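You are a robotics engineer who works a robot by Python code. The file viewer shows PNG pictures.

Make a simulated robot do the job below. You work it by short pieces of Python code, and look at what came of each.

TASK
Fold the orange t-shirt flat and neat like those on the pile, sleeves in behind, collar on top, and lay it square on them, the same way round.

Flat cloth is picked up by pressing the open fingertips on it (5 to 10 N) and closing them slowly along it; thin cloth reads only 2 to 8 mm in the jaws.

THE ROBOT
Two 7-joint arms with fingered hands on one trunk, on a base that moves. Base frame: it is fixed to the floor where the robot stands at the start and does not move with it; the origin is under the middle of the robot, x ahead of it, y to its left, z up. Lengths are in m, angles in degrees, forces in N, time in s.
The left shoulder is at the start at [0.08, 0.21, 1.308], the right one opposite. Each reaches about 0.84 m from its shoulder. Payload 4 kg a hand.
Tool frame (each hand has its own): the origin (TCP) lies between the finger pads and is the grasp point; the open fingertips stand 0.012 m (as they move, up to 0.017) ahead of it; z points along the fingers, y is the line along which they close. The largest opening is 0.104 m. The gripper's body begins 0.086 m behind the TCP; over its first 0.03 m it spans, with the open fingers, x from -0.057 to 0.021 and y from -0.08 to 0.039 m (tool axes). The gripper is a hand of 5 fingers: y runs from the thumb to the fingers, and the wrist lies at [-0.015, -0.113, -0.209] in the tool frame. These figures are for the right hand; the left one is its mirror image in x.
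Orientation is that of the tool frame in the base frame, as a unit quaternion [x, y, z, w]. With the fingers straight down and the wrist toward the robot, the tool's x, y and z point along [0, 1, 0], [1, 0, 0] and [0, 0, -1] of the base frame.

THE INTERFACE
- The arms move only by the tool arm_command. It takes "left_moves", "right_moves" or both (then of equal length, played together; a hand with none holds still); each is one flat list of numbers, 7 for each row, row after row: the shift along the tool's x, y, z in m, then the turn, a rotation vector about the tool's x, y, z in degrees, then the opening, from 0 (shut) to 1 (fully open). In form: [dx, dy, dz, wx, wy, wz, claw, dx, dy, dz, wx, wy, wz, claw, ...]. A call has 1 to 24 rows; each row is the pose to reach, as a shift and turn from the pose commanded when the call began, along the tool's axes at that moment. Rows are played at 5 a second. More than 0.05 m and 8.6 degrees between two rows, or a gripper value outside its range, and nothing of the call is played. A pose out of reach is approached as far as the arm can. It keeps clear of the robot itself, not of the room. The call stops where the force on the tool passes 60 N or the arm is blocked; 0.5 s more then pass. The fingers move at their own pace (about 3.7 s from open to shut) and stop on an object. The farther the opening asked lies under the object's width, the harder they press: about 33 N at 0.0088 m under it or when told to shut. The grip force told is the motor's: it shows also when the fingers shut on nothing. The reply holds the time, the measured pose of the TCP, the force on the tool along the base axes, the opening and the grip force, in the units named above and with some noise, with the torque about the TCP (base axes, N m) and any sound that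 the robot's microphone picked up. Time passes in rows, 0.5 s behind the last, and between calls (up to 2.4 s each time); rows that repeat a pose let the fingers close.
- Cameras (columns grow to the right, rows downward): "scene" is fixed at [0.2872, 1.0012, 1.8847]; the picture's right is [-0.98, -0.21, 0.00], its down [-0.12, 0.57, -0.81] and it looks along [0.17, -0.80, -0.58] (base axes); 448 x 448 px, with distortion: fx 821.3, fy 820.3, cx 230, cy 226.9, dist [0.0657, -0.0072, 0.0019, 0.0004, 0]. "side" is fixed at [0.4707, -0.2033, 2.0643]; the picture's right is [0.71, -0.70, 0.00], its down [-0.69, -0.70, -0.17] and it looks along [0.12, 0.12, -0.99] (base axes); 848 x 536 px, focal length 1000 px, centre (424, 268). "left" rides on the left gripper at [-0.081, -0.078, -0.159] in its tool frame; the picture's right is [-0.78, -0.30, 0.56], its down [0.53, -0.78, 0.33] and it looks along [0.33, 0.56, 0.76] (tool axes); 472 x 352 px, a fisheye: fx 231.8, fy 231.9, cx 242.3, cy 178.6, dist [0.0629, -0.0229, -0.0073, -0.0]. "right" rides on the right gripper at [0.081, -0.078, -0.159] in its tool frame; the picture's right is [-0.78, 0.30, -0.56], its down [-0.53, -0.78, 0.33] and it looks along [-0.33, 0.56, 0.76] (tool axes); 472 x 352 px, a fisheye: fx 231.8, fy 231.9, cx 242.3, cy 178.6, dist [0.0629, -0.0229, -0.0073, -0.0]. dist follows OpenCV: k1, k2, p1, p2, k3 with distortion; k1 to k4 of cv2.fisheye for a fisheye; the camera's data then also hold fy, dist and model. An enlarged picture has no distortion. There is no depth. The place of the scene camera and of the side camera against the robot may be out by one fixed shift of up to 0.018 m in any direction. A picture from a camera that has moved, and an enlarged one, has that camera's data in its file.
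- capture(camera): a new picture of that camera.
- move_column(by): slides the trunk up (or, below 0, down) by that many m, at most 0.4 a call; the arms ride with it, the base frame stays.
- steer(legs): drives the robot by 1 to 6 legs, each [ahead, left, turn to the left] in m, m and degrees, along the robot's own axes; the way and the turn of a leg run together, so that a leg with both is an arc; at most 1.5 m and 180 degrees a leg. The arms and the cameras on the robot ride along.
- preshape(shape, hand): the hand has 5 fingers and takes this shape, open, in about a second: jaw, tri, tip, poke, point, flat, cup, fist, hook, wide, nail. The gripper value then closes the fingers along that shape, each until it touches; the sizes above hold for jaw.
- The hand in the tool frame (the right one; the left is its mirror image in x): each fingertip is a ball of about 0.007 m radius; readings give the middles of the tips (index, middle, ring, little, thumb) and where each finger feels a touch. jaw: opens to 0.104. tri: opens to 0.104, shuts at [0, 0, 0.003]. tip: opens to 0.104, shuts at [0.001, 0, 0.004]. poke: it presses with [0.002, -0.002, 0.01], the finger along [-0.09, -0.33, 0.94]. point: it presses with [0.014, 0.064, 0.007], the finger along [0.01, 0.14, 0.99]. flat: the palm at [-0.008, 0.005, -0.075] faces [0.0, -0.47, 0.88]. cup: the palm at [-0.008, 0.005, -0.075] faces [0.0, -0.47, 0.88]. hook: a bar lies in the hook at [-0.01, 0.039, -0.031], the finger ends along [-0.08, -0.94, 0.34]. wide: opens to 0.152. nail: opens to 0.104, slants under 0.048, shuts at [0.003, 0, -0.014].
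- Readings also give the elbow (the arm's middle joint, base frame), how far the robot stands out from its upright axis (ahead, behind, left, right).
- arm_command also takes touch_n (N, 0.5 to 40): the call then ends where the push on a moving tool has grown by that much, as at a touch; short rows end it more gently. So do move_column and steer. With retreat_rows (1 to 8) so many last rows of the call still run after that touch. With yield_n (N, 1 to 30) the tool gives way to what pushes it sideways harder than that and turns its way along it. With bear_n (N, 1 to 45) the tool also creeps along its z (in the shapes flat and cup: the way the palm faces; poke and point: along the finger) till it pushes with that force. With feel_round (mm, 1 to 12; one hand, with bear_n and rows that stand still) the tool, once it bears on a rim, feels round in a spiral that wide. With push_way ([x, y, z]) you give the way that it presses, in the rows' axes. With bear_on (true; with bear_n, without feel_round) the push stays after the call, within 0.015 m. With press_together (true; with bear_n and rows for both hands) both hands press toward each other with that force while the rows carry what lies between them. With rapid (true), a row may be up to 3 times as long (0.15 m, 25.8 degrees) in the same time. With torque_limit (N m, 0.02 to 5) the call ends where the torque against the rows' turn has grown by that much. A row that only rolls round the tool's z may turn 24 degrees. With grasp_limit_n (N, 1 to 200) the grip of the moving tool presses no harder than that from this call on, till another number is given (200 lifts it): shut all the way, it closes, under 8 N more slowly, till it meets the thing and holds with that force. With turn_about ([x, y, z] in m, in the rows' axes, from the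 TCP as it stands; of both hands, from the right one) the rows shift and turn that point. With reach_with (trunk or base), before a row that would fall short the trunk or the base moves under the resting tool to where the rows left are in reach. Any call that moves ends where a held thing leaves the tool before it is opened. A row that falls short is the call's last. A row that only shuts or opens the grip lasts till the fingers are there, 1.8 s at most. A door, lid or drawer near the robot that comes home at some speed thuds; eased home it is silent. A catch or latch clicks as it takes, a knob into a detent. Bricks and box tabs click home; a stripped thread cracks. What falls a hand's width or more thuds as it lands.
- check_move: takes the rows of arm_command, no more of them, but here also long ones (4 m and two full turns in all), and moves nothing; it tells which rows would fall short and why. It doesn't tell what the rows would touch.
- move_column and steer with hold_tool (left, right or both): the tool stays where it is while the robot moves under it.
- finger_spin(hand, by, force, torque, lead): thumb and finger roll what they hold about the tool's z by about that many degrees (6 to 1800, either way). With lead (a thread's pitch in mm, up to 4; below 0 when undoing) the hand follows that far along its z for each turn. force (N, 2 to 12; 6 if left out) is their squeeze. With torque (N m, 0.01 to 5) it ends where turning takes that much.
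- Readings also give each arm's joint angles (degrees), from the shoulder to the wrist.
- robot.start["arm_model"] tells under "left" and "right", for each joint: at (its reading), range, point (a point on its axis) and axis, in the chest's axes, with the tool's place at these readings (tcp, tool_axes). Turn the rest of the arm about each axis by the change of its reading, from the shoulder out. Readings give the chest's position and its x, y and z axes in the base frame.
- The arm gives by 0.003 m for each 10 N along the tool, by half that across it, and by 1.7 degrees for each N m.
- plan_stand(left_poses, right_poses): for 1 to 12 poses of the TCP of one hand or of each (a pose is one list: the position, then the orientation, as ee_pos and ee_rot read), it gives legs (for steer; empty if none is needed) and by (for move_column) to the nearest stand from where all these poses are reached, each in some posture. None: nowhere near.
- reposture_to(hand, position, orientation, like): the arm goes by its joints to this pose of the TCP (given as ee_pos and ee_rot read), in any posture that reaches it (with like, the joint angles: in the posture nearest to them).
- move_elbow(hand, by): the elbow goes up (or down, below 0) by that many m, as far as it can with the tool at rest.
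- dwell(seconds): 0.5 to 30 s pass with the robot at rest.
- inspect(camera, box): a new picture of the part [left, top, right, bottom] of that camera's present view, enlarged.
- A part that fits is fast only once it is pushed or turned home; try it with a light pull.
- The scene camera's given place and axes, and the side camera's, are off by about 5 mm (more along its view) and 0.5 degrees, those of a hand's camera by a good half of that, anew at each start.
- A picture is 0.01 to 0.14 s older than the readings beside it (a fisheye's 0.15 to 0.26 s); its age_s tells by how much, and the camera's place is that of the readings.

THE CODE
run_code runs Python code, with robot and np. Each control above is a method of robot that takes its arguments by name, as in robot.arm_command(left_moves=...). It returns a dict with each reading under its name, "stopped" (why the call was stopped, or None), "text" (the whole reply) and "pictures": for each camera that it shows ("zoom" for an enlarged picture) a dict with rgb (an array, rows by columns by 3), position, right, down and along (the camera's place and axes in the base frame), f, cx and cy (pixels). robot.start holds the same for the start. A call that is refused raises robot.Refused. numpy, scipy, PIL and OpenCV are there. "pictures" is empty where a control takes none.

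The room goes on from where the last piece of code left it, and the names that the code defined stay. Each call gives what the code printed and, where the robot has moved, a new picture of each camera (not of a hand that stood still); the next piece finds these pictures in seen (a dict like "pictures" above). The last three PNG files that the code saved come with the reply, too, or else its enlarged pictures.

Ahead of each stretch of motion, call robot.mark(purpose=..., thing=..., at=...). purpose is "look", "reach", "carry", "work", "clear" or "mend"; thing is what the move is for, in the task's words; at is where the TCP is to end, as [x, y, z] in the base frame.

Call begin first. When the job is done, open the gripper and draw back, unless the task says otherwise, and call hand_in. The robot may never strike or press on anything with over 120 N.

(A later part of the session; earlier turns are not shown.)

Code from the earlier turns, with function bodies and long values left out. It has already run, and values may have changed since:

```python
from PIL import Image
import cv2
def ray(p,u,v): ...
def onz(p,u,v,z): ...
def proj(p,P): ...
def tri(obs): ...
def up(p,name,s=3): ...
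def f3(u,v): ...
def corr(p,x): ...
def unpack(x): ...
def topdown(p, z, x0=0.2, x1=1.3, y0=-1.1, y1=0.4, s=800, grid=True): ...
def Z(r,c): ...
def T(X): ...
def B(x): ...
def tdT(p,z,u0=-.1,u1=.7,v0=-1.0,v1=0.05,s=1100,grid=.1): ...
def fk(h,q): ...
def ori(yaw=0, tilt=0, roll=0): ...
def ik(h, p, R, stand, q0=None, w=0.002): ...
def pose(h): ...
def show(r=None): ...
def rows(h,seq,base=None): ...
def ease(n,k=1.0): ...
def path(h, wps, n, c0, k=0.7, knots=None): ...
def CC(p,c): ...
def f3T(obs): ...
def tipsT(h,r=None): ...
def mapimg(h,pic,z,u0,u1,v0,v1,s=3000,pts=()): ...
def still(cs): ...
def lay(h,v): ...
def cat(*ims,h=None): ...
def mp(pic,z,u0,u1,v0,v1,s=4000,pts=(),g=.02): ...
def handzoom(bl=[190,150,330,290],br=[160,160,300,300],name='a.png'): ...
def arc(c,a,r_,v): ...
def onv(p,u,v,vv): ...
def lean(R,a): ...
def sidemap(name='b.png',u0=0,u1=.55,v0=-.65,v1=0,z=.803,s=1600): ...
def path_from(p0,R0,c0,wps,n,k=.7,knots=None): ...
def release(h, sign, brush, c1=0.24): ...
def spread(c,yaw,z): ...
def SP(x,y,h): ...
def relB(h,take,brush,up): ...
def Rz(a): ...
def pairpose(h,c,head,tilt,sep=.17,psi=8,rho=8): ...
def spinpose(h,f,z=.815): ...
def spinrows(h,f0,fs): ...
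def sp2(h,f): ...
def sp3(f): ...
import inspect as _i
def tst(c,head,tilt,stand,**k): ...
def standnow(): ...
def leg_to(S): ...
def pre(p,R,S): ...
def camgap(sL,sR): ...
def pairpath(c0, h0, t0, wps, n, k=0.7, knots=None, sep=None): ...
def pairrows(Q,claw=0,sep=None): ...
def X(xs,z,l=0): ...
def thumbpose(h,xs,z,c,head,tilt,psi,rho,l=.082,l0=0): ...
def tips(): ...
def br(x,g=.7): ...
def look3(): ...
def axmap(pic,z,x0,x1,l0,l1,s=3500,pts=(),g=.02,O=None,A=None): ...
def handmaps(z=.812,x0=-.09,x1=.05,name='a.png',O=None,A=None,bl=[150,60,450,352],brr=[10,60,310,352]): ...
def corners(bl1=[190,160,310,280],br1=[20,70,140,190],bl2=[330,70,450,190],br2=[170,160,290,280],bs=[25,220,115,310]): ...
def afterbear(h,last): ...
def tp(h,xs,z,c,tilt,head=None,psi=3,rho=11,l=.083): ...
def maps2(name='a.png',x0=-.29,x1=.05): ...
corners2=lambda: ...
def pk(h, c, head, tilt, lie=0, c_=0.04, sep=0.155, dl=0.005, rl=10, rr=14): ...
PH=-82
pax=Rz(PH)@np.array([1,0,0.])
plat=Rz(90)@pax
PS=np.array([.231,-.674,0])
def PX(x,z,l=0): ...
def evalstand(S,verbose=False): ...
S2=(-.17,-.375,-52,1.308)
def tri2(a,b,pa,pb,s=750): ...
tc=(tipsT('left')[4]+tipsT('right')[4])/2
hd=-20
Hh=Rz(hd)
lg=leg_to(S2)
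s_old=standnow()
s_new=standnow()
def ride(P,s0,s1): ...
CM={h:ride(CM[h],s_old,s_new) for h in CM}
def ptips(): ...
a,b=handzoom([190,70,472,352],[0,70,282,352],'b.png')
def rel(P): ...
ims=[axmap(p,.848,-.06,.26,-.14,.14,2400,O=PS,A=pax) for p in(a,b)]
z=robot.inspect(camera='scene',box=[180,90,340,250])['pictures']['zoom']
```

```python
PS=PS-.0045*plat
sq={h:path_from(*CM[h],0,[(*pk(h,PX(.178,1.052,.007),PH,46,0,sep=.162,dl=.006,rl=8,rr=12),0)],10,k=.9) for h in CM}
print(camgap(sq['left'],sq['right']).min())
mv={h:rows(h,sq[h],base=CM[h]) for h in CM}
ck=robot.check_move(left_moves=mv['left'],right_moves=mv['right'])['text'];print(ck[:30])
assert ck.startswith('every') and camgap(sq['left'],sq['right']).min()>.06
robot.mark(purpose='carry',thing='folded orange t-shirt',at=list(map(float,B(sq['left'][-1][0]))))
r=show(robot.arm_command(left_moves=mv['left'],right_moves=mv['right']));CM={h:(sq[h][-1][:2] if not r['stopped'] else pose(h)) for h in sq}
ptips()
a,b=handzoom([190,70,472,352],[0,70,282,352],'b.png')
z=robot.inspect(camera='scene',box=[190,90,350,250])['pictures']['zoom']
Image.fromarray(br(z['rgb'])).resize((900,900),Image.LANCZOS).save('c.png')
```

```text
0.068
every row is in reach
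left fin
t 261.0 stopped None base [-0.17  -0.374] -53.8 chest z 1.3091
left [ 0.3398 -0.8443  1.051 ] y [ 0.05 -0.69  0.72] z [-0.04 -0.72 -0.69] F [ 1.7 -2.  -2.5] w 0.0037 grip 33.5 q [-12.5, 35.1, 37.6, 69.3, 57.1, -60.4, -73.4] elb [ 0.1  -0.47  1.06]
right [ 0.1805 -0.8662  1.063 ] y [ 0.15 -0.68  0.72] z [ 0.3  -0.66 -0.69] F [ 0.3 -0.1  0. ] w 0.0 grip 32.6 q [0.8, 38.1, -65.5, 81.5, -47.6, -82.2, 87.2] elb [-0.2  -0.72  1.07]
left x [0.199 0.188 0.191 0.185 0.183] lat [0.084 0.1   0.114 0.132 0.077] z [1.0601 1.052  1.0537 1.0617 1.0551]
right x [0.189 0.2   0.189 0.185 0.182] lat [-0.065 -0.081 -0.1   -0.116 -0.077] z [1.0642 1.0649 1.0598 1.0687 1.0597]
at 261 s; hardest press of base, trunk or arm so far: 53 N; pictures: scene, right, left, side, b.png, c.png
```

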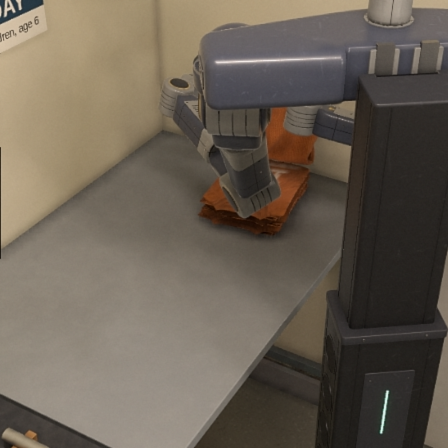

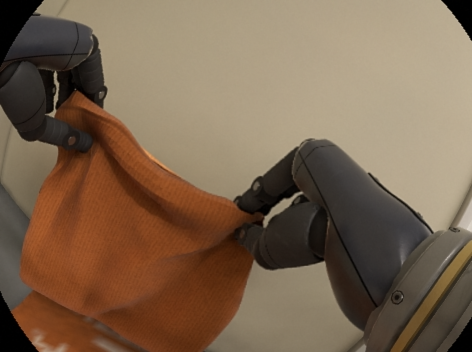

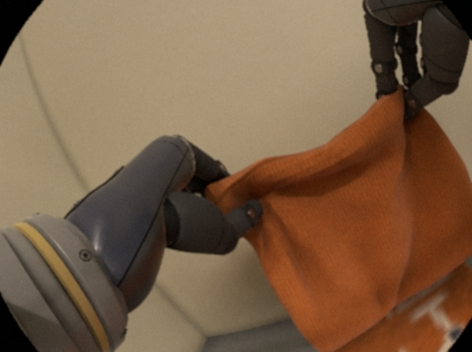

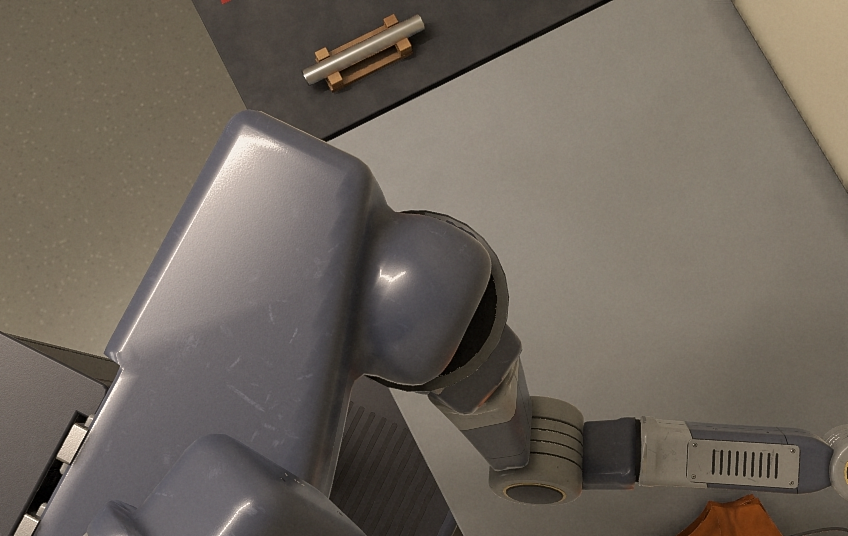

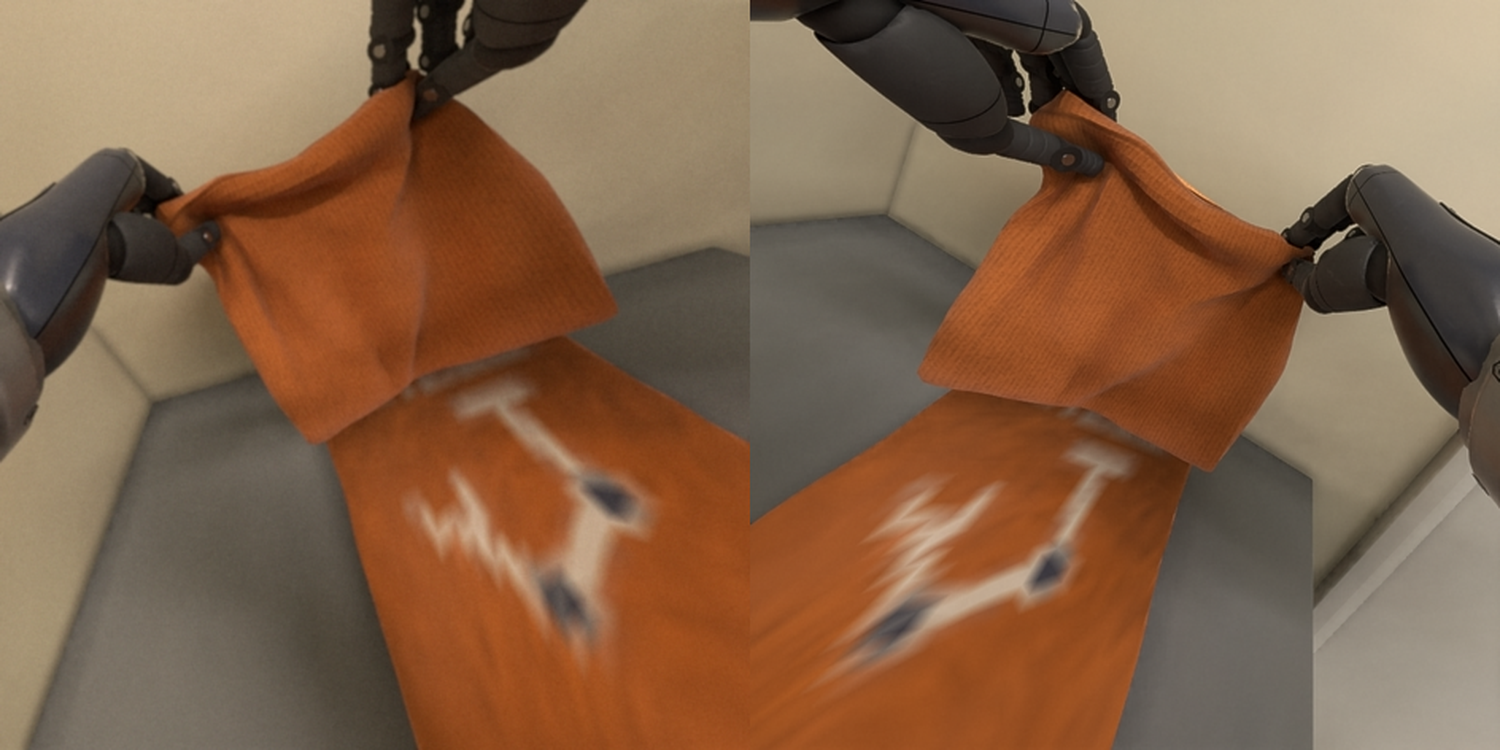

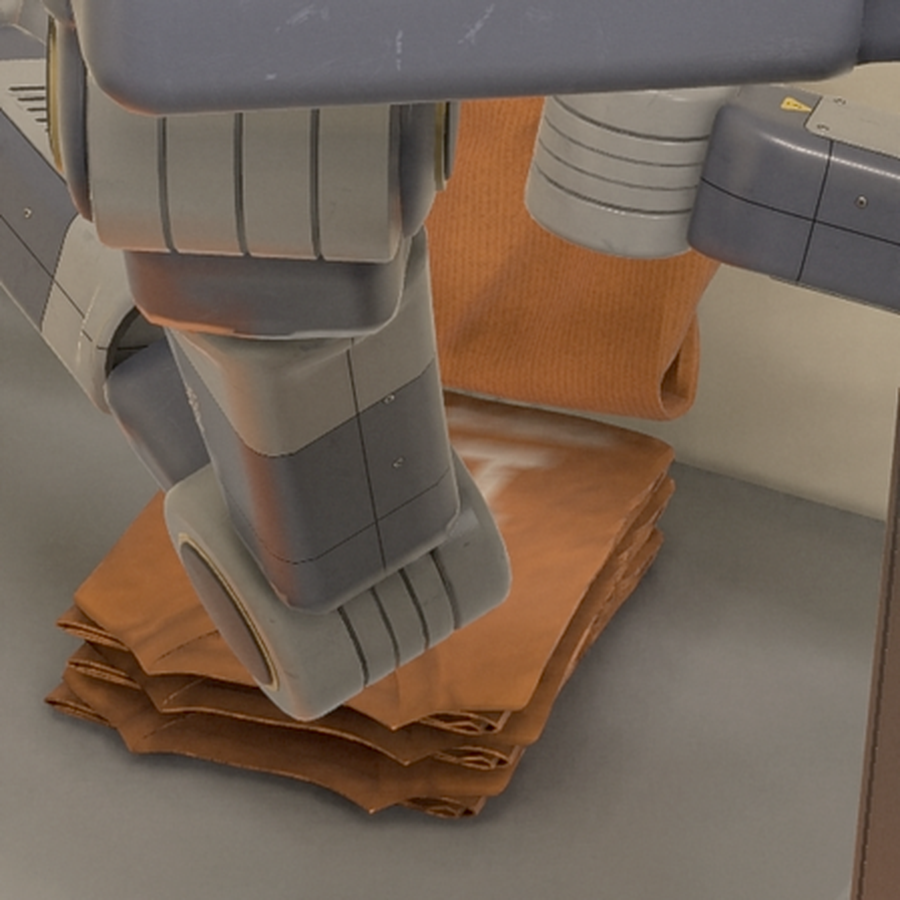

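```python
for nm,pa,pb in(('BL',(315,444),(919,377)),('BR',(618,314),(1211,471)),('mid',(412,379),(1092,407)),('dot1',(563,603),(897,628)),('dot2',(606,495),(1049,566)),('cornerT',(712,247),(1312,478)),('wallcorner',(151,402),(888,214))):
    P,res=tri2(a,b,pa,pb);print(nm,P.round(3),rel(P),res)
zs=CC(z,'scene');k=z['rgb'].shape[0]/900
X_,res=tri([(zs,678*k,416*k),(a,618*472/750,314*472/750),(b,461*472/750,471*472/750)]);print('BR3',rel(T(X_)),res)
print('pile far right corner',rel(T(onz(zs,672*k,447*k,.847))))
ims=[axmap(p,.848,.06,.30,-.14,.14,2400,O=PS,A=pax) for p in(a,b)]
Image.fromarray(br(np.hstack(ims),.8)).save('a.png')
```

```text
BL [ 0.332 -0.798  0.907] [0.137 0.088 0.907] [0.0023, 0.0023]
BR [ 0.146 -0.841  0.897] [ 0.153 -0.103  0.897] [0.0028, 0.0028]
mid [ 0.26  -0.876  0.837] [0.204 0.005 0.837] [0.0029, 0.0029]
dot1 [ 0.253 -0.76   0.846] [0.088 0.014 0.846] [0.0038, 0.0038]
dot2 [ 0.209 -0.789  0.855] [ 0.111 -0.033  0.855] [0.003, 0.003]
cornerT [-0.011 -0.965  0.79 ] [ 0.254 -0.275  0.79 ] [0.0022, 0.0022]
wallcorner [ 0.622 -0.949  0.812] [0.327 0.354 0.812] [0.0017, 0.0017]
BR3 [ 0.156 -0.105  0.893] [0.0002, 0.0029, 0.0029]
pile far right corner [ 0.205 -0.091  0.847]
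at 261 s; hardest press of base, trunk or arm so far: 53 N; pictures: a.png
```

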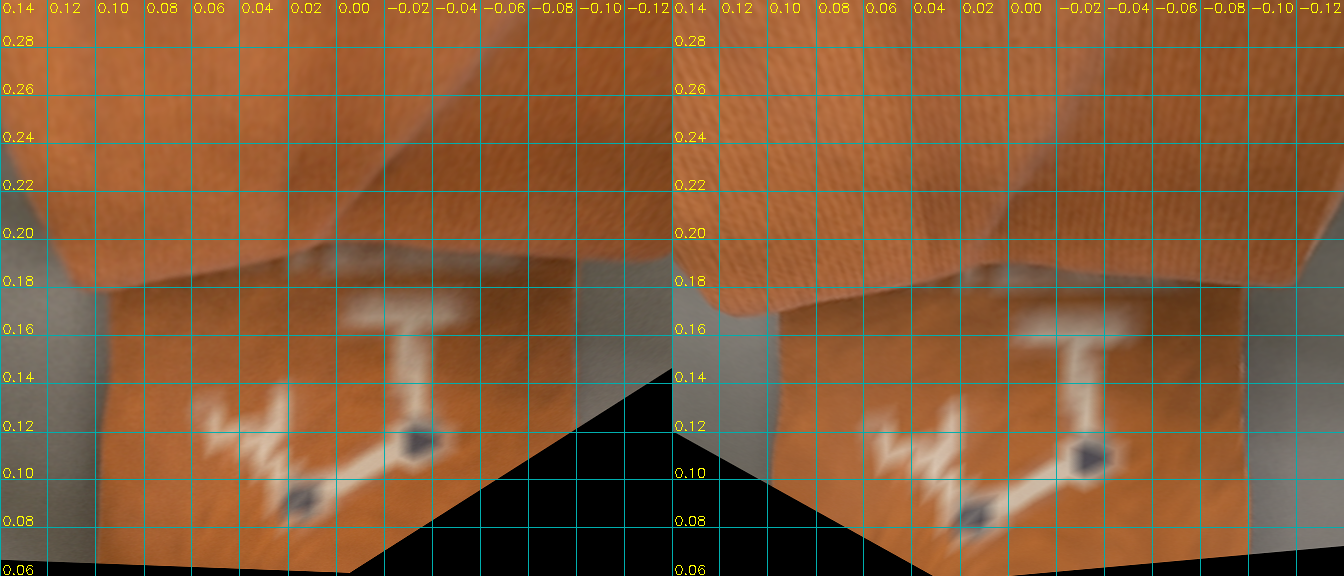

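```python
def PK(h,x,z,l,tilt,lie,dl=.008,c=.04,sep=.163,rl=8,rr=12):  # actual thumb middle -> commanded
    return pk(h,PX(x-.005,z-.005,l+.007),PH,tilt,lie,c,sep=sep,dl=dl,rl=rl,rr=rr)
W=[(.214,1.046,.008,46,0),(.222,1.028,.010,46,0),(.220,1.016,.010,46,0),(.196,1.015,.010,46,.05),(.160,1.010,.009,46,.17),(.130,.999,.008,45,.3)]
kn=[0,.22,.36,.46,.62,.82,1]
sq={h:path_from(*CM[h],0,[(*PK(h,*w),0) for w in W],18,k=.3,knots=kn) for h in CM}
print(camgap(sq['left'],sq['right']).min(),min(s[0][1] for s in sq['right']))
mv={h:rows(h,sq[h],base=CM[h]) for h in CM}
ck=robot.check_move(left_moves=mv['left'],right_moves=mv['right'])['text'];print(ck[:30])
assert ck.startswith('every') and camgap(sq['left'],sq['right']).min()>.06
robot.mark(purpose='carry',thing='folded orange t-shirt (lay it on the pile)',at=list(map(float,B(sq['left'][-1][0]))))
r=show(robot.arm_command(left_moves=mv['left'],right_moves=mv['right']));CM={h:(sq[h][-1][:2] if not r['stopped'] else pose(h)) for h in sq}
ptips()
def plook(bl=[190,70,472,352],brr=[0,70,282,352]):
    a,b=handzoom(bl,brr,'b.png')
    z=robot.inspect(camera='scene',box=[180,100,330,250])['pictures']['zoom']
    Image.fromarray(br(z['rgb'])).resize((900,900),Image.LANCZOS).save('c.png');return a,b,z
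a,b,z=plook()
```

```text
0.068 -0.9033176828928079
every row is in reach
left fin
t 265.8 stopped None base [-0.17  -0.374] -53.8 chest z 1.3084
left [ 0.3415 -0.7942  0.9917] y [ 0.05 -0.71  0.71] z [-0.04 -0.71 -0.7 ] F [ 0.7 -6.1 -2.3] w 0.0037 grip 32.9 q [-10.3, 27.0, 39.5, 69.7, 63.9, -62.9, -81.1] elb [ 0.09 -0.43  1.03]
right [ 0.1799 -0.8095  1.006 ] y [ 0.15 -0.69  0.71] z [ 0.31 -0.65 -0.7 ] F [-0.5 -1.8  2.4] w 0.0 grip 32.8 q [-5.3, 33.4, -69.0, 76.6, -51.8, -87.1, 96.3] elb [-0.2  -0.7   1.05]
left x [0.15  0.139 0.142 0.135 0.133] lat [0.092 0.108 0.123 0.141 0.086] z [1.0005 0.9926 0.9943 1.0026 0.9958]
right x [0.133 0.144 0.133 0.129 0.126] lat [-0.058 -0.073 -0.092 -0.109 -0.07 ] z [1.0072 1.0077 1.0026 1.0114 1.0027]
at 266 s; hardest press of base, trunk or arm so far: 53 N; pictures: scene, right, left, side, b.png, c.png
```

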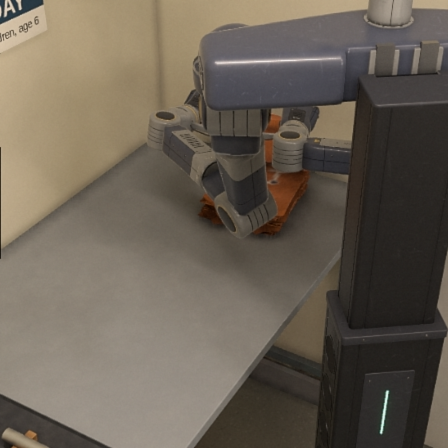

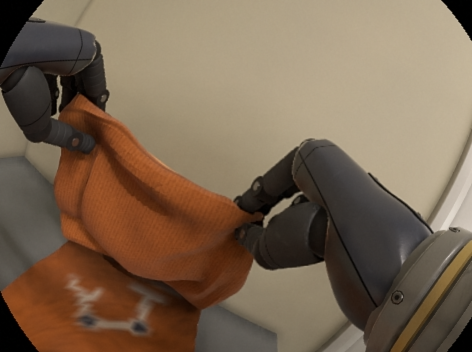

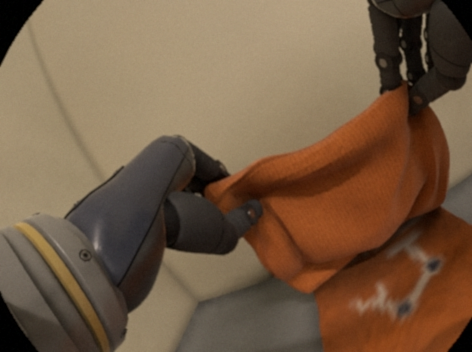

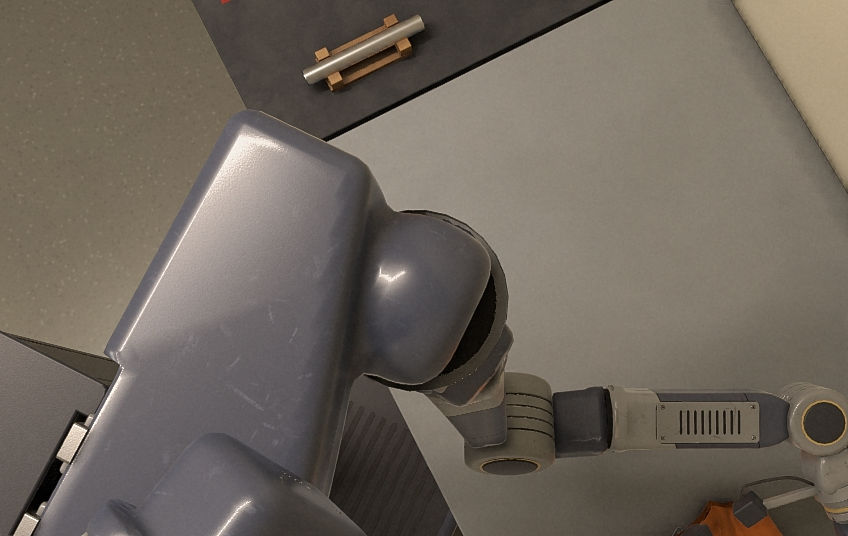

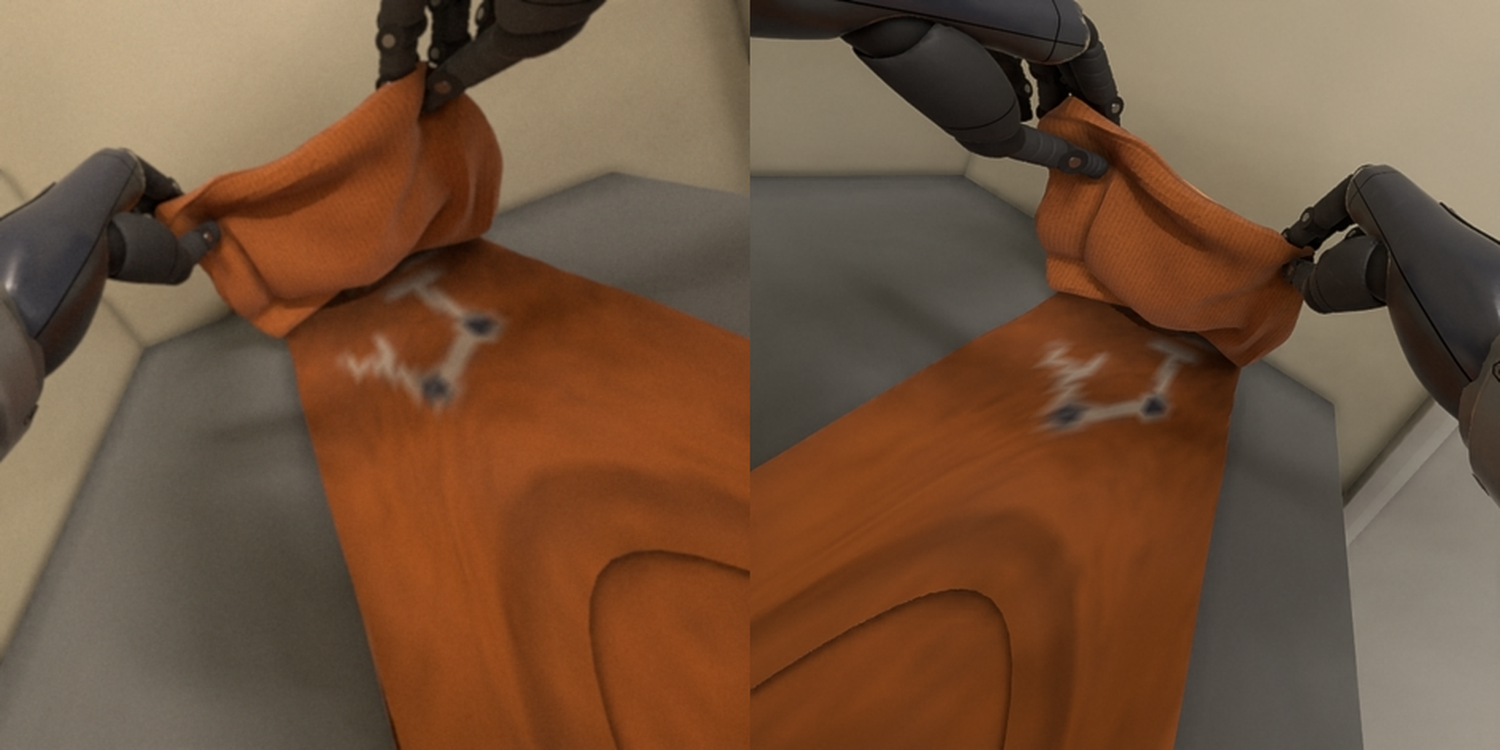

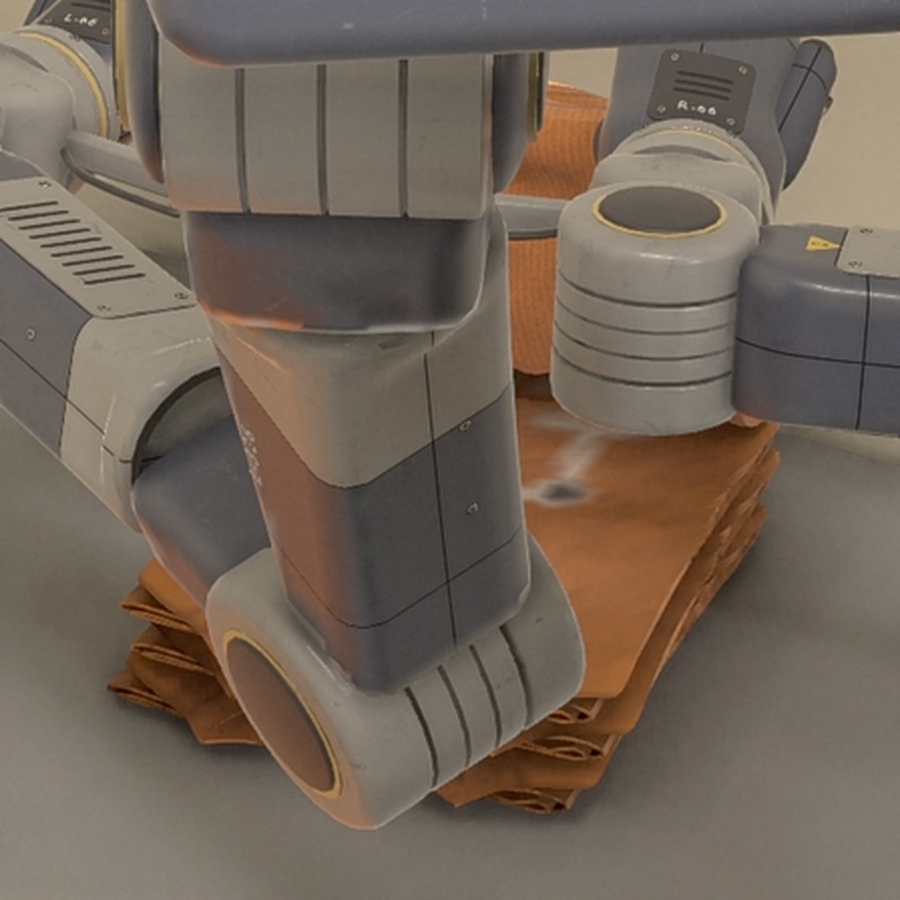

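```python
a2=robot.inspect(camera='left',box=[270,170,470,330])['pictures']['zoom'];b2=robot.inspect(camera='right',box=[50,180,260,340])['pictures']['zoom']
print(a2['rgb'].shape,b2['rgb'].shape)
Image.fromarray(br(np.vstack([cv2.resize(x['rgb'],None,fx=2,fy=2,interpolation=cv2.INTER_CUBIC) for x in(a2,b2)]))).save('c.png')
for nm,pa,pb in(('BL',(279,338),(1050,287)),('BR',(488,235),(1243,367)),('dot1',(435,387),(1065,413)),('dot2',(480,325),(1154,406))):
    P,res=tri2(a,b,pa,pb);print(nm,P.round(3),rel(P),res)
ims=[axmap(p,.852,.04,.28,-.14,.14,2400,O=PS,A=pax) for p in(a,b)]
Image.fromarray(br(np.hstack(ims),.8)).save('a.png')
```

```text
(472, 472, 3) (472, 472, 3)
BL [ 0.343 -0.817  0.866] [0.157 0.095 0.866] [0.0019, 0.0019]
BR [ 0.152 -0.864  0.856] [ 0.177 -0.1    0.856] [0.0013, 0.0013]
dot1 [ 0.253 -0.757  0.857] [0.085 0.015 0.857] [0.0029, 0.0029]
dot2 [ 0.208 -0.792  0.851] [ 0.114 -0.035  0.851] [0.0027, 0.0027]
at 266 s; hardest press of base, trunk or arm so far: 53 N; pictures: c.png, a.png
```

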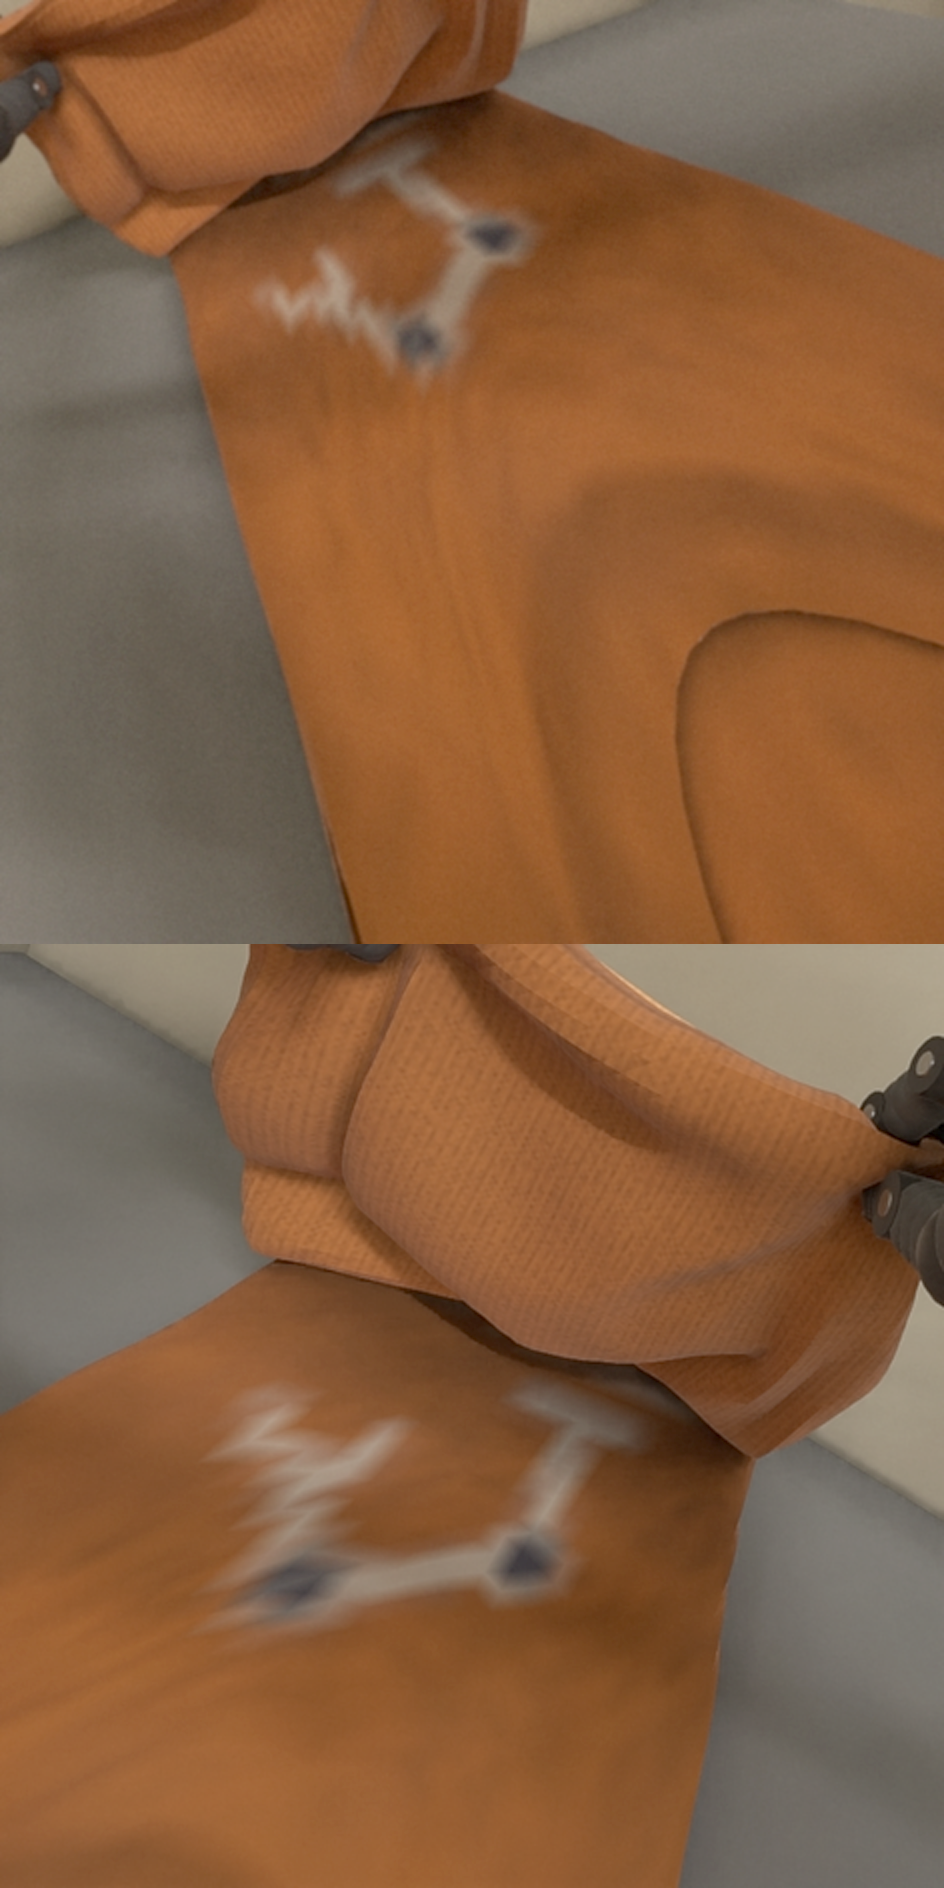

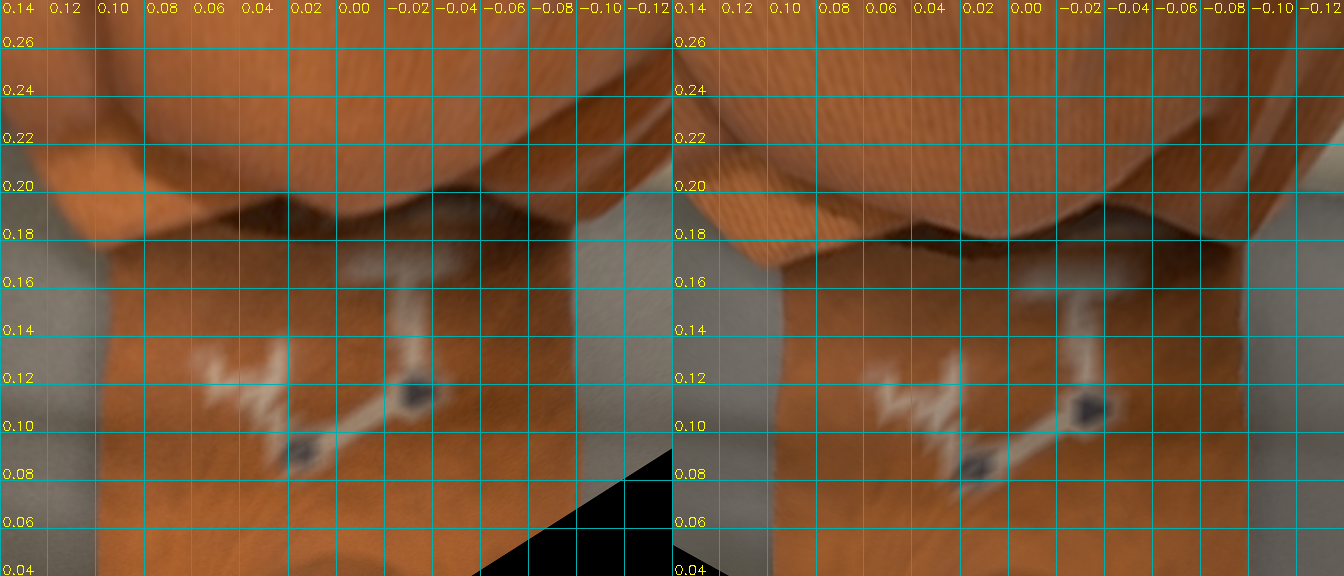

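```python
def PK(h,x,z,l,tilt,lie,dl=.008,head=PH,c=.04,sep=.163,rl=8,rr=12):
    return pk(h,PX(x-.005,z-.005,l+.007),head,tilt,lie,c,sep=sep,dl=dl,rl=rl,rr=rr)
W=[(.158,1.036,.009,46,.15,.008,-83),(.200,1.052,.010,47,0,.008,-86),(.238,1.048,.010,48,0,.008,-89)]
sq={h:path_from(*CM[h],0,[(*PK(h,*w),0) for w in W],12,k=.8) for h in CM}
print(camgap(sq['left'],sq['right']).min(),sq['left'][-1][0],sq['right'][-1][0])
mv={h:rows(h,sq[h],base=CM[h]) for h in CM}
ck=robot.check_move(left_moves=mv['left'],right_moves=mv['right'])['text'];print(ck)
import re
tl=[T(np.array(eval(m))).round(3) for m in re.findall(r'\[\[.*?\]\]',ck)];print(tl)
```

```text
0.07 [ 0.35726197 -0.90611414  1.04448473] [ 0.19430265 -0.90899285  1.06046842]
every row is in reach
left fingertips at the last pose, as now bent (base frame): [[0.652, -0.782, 1.05], [0.67, -0.777, 1.042], [0.684, -0.783, 1.042], [0.703, -0.782, 1.051], [0.65, -0.765, 1.044]]
right fingertips at the last pose, as now bent (base frame): [[0.511, -0.731, 1.058], [0.492, -0.737, 1.059], [0.477, -0.722, 1.053], [0.462, -0.712, 1.062], [0.5, -0.722, 1.053]]
[array([[ 0.354, -0.922,  1.05 ],
       [ 0.37 , -0.912,  1.042],
       [ 0.385, -0.913,  1.042],
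       [ 0.403, -0.907,  1.051],
       [ 0.347, -0.906,  1.044]]), array([[ 0.204, -0.914,  1.058],
       [ 0.188, -0.926,  1.059],
       [ 0.169, -0.916,  1.053],
       [ 0.152, -0.91 ,  1.062],
       [ 0.191, -0.909,  1.053]])]
at 266 s; hardest press of base, trunk or arm so far: 53 N; pictures: scene, side
```

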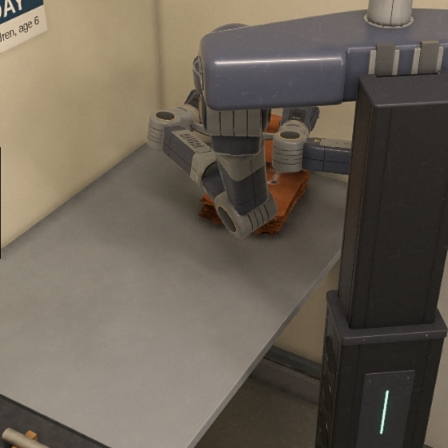

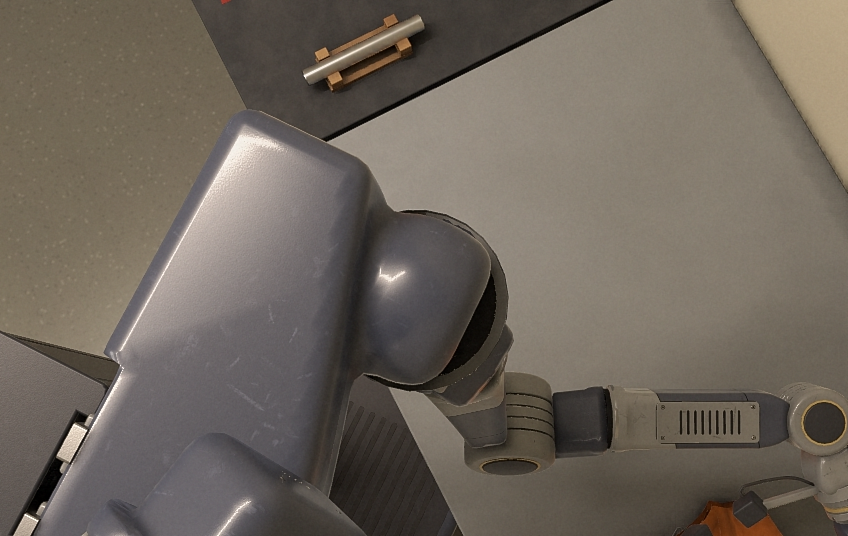

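```python
import inspect as _insp
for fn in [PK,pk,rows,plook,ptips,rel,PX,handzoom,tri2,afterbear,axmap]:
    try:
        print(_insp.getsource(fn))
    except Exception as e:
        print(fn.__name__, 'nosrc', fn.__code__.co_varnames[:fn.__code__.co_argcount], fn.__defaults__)
print(type(sq), type(mv))
try:
    print({k:len(v) for k,v in mv.items()})
except Exception as e: print(e)
print(ptips())
```

```text
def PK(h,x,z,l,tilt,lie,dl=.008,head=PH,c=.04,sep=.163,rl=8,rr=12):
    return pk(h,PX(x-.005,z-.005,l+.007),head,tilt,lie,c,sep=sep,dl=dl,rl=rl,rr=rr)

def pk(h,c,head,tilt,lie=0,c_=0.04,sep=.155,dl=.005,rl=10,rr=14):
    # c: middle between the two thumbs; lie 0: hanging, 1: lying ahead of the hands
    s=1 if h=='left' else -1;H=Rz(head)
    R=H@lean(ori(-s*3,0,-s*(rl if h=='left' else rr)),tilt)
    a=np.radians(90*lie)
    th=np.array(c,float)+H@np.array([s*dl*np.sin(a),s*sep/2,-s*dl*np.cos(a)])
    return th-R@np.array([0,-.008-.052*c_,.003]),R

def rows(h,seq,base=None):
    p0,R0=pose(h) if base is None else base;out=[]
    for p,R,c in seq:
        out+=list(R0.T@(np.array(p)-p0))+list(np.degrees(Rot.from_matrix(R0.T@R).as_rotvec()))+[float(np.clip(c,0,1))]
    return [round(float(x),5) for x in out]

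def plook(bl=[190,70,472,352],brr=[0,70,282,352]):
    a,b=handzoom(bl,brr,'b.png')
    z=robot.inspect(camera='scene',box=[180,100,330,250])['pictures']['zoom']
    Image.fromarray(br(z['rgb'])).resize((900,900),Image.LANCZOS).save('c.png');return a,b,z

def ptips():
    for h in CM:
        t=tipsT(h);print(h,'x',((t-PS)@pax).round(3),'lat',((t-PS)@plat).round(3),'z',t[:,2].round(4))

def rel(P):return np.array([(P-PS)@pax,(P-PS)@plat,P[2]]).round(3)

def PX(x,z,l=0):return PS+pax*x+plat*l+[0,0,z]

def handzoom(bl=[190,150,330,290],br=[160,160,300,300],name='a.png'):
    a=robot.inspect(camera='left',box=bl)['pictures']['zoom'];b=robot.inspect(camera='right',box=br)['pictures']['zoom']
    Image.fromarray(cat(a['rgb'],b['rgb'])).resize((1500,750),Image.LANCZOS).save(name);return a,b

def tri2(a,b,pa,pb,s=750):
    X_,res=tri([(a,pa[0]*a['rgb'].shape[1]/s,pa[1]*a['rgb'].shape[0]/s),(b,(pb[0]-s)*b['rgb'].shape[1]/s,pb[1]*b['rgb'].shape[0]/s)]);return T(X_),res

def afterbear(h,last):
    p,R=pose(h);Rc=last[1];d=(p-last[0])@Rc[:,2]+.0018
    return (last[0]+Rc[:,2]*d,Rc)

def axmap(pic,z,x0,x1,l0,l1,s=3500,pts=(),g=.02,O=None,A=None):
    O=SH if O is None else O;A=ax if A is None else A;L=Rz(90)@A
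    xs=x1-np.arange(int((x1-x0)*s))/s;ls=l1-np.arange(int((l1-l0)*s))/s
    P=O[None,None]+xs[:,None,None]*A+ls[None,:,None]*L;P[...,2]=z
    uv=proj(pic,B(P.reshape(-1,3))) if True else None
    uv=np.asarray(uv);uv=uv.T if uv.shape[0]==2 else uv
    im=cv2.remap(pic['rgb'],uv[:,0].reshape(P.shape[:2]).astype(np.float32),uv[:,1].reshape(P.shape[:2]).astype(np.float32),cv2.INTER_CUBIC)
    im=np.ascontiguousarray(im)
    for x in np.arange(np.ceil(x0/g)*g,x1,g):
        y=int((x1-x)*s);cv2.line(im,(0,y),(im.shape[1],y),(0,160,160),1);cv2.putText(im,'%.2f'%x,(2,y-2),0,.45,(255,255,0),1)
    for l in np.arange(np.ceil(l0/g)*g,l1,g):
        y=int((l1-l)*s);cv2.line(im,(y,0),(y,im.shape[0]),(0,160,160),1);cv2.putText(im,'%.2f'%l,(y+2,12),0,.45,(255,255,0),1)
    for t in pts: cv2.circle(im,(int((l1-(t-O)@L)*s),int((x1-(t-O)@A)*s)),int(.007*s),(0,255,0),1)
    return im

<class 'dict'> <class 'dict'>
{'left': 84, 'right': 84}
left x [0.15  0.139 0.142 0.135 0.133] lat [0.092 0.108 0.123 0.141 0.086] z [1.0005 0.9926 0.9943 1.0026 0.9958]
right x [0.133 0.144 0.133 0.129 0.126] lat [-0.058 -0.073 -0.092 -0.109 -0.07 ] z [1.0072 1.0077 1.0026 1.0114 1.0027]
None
at 266 s; hardest press of base, trunk or arm so far: 53 N; pictures: none, as the robot has not moved
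```

```python
a,b,z=plook()
s=robot.capture(camera='side')['pictures']['side']
Image.fromarray(s['rgb']).save('a.png')
for h in sq:
    print(h)
    for p,R,c in sq[h]: print(rel(p),c)
```

```text
left
[0.136 0.096 1.001] 0.0
[0.14  0.097 1.008] 0.0
[0.146 0.097 1.018] 0.0
[0.155 0.097 1.028] 0.0
[0.166 0.097 1.036] 0.0
[0.18  0.098 1.043] 0.0
[0.196 0.098 1.047] 0.0
[0.211 0.098 1.048] 0.0
[0.224 0.098 1.048] 0.0
[0.235 0.098 1.047] 0.0
[0.243 0.097 1.046] 0.0
[0.247 0.097 1.044] 0.0
right
[ 0.128 -0.067  1.014] 0.0
[ 0.132 -0.066  1.022] 0.0
[ 0.138 -0.066  1.031] 0.0
[ 0.145 -0.066  1.04 ] 0.0
[ 0.155 -0.066  1.048] 0.0
[ 0.167 -0.065  1.056] 0.0
[ 0.181 -0.065  1.062] 0.0
[ 0.194 -0.065  1.064] 0.0
[ 0.206 -0.065  1.064] 0.0
[ 0.216 -0.065  1.063] 0.0
[ 0.224 -0.065  1.062] 0.0
[ 0.228 -0.065  1.06 ] 0.0
at 266 s; hardest press of base, trunk or arm so far: 53 N; pictures: b.png, c.png, a.png
```

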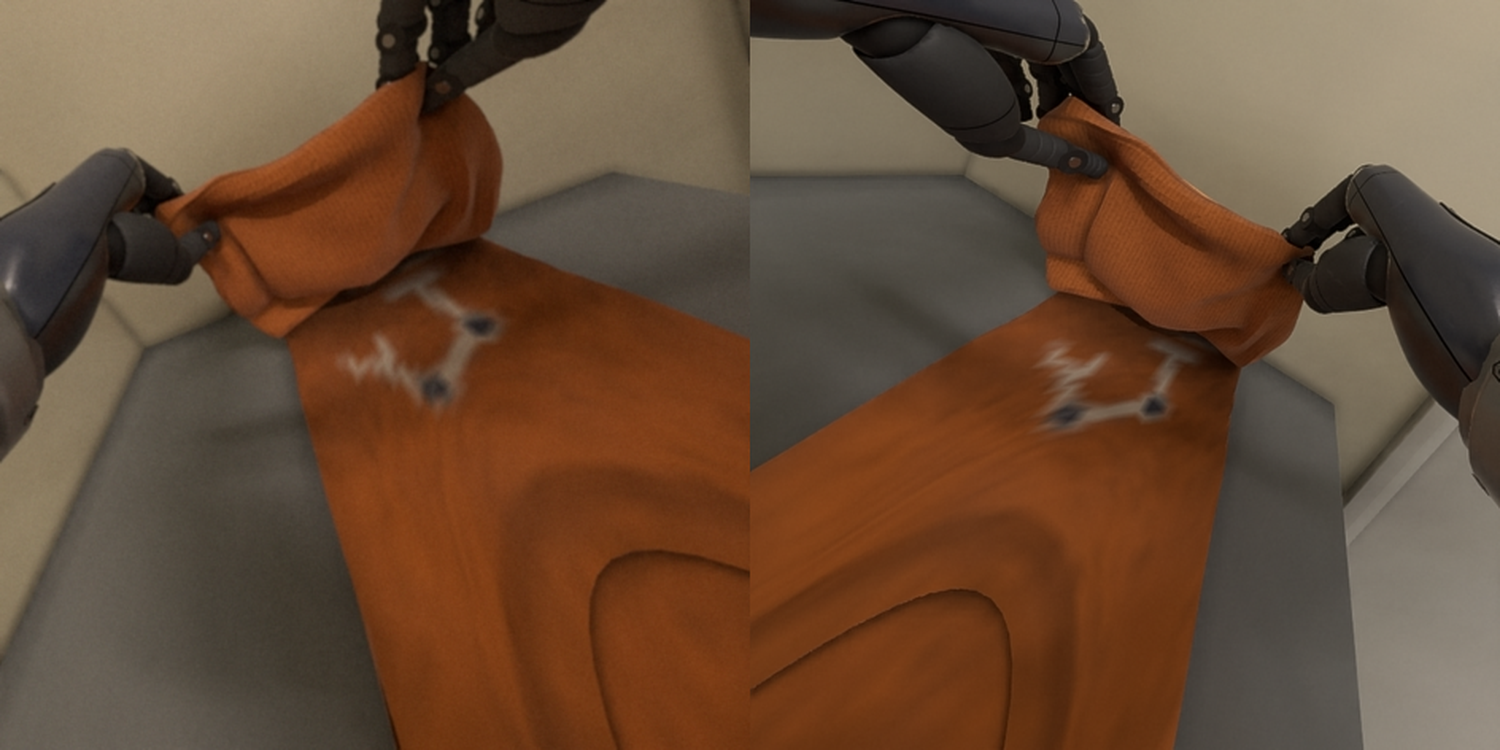

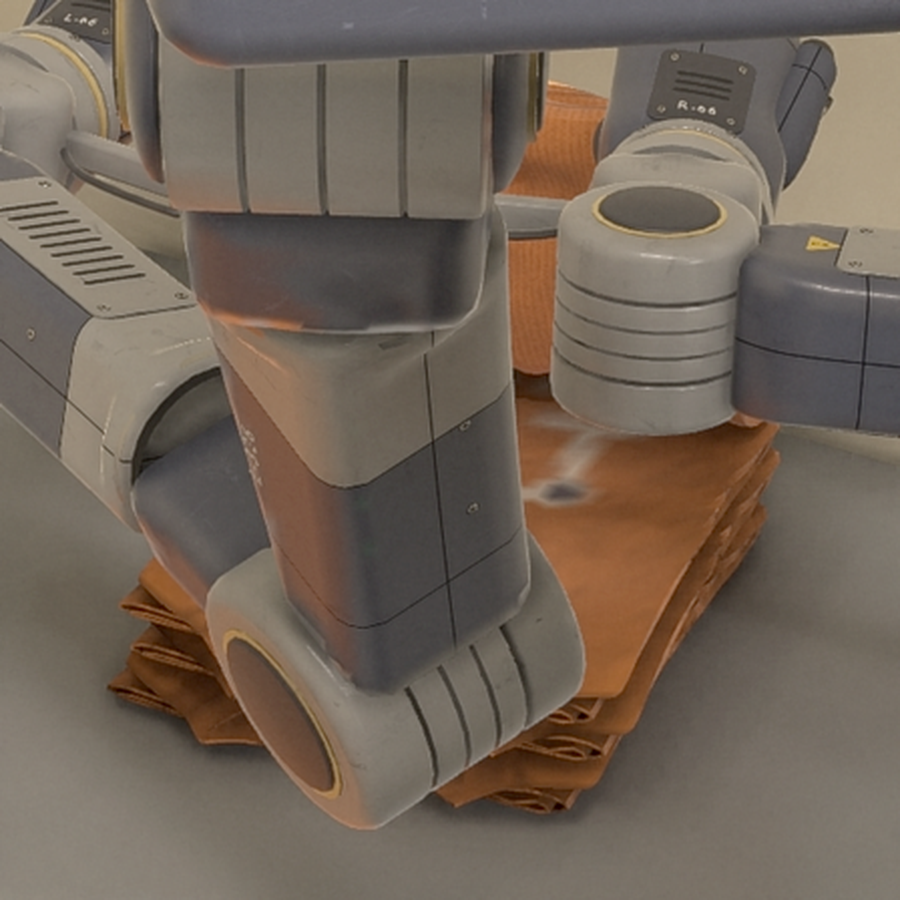

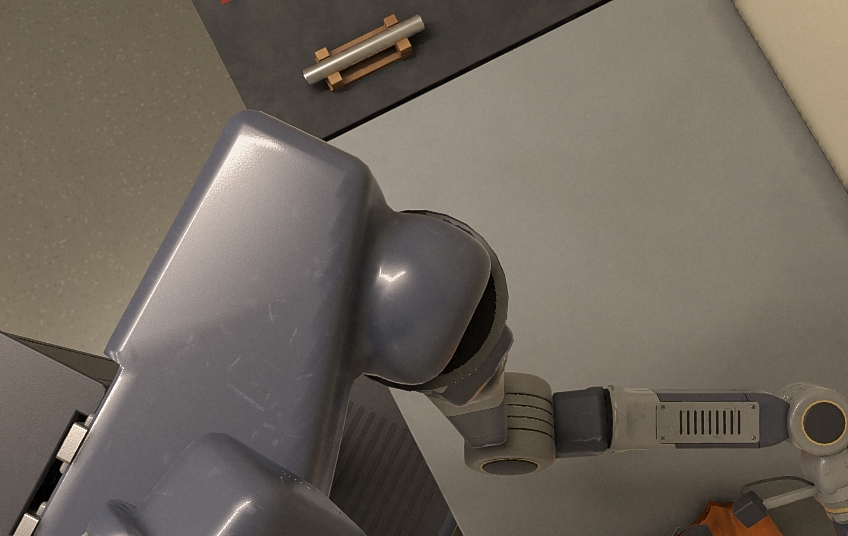

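```python
robot.mark(purpose='mend',thing='orange t-shirt',at=list(map(float,B(sq['right'][-1][0]))))
r=show(robot.arm_command(left_moves=mv['left'],right_moves=mv['right']))
for h in sq: CM[h]=(sq[h][-1][0],sq[h][-1][1])
ptips()
a,b,z=plook()
```

```text
t 268.7 stopped None base [-0.17  -0.374] -53.8 chest z 1.3092
left [ 0.3589 -0.9068  1.04  ] y [-0.03 -0.67  0.74] z [-0.13 -0.73 -0.67] F [-2.1 -2.4 -3.1] w 0.0036 grip 33.0 q [-4.4, 50.2, 36.1, 40.3, 60.3, -61.0, -89.9] elb [ 0.15 -0.51  1.1 ]
right [ 0.1958 -0.909   1.0569] y [ 0.07 -0.67  0.74] z [ 0.22 -0.72 -0.66] F [-1.2  2.1 -0.8] w 0.0 grip 33.5 q [-5.7, 43.9, -60.9, 67.1, -47.9, -83.3, 93.6] elb [-0.17 -0.72  1.09]
left x [0.265 0.254 0.259 0.254 0.246] lat [0.092 0.109 0.124 0.142 0.087] z [1.0499 1.0411 1.0429 1.0508 1.044 ]
right x [0.235 0.243 0.23  0.224 0.226] lat [-0.057 -0.073 -0.091 -0.107 -0.069] z [1.0583 1.0594 1.0538 1.0625 1.0543]
at 269 s; hardest press of base, trunk or arm so far: 53 N; pictures: scene, right, left, side, b.png, c.png
```

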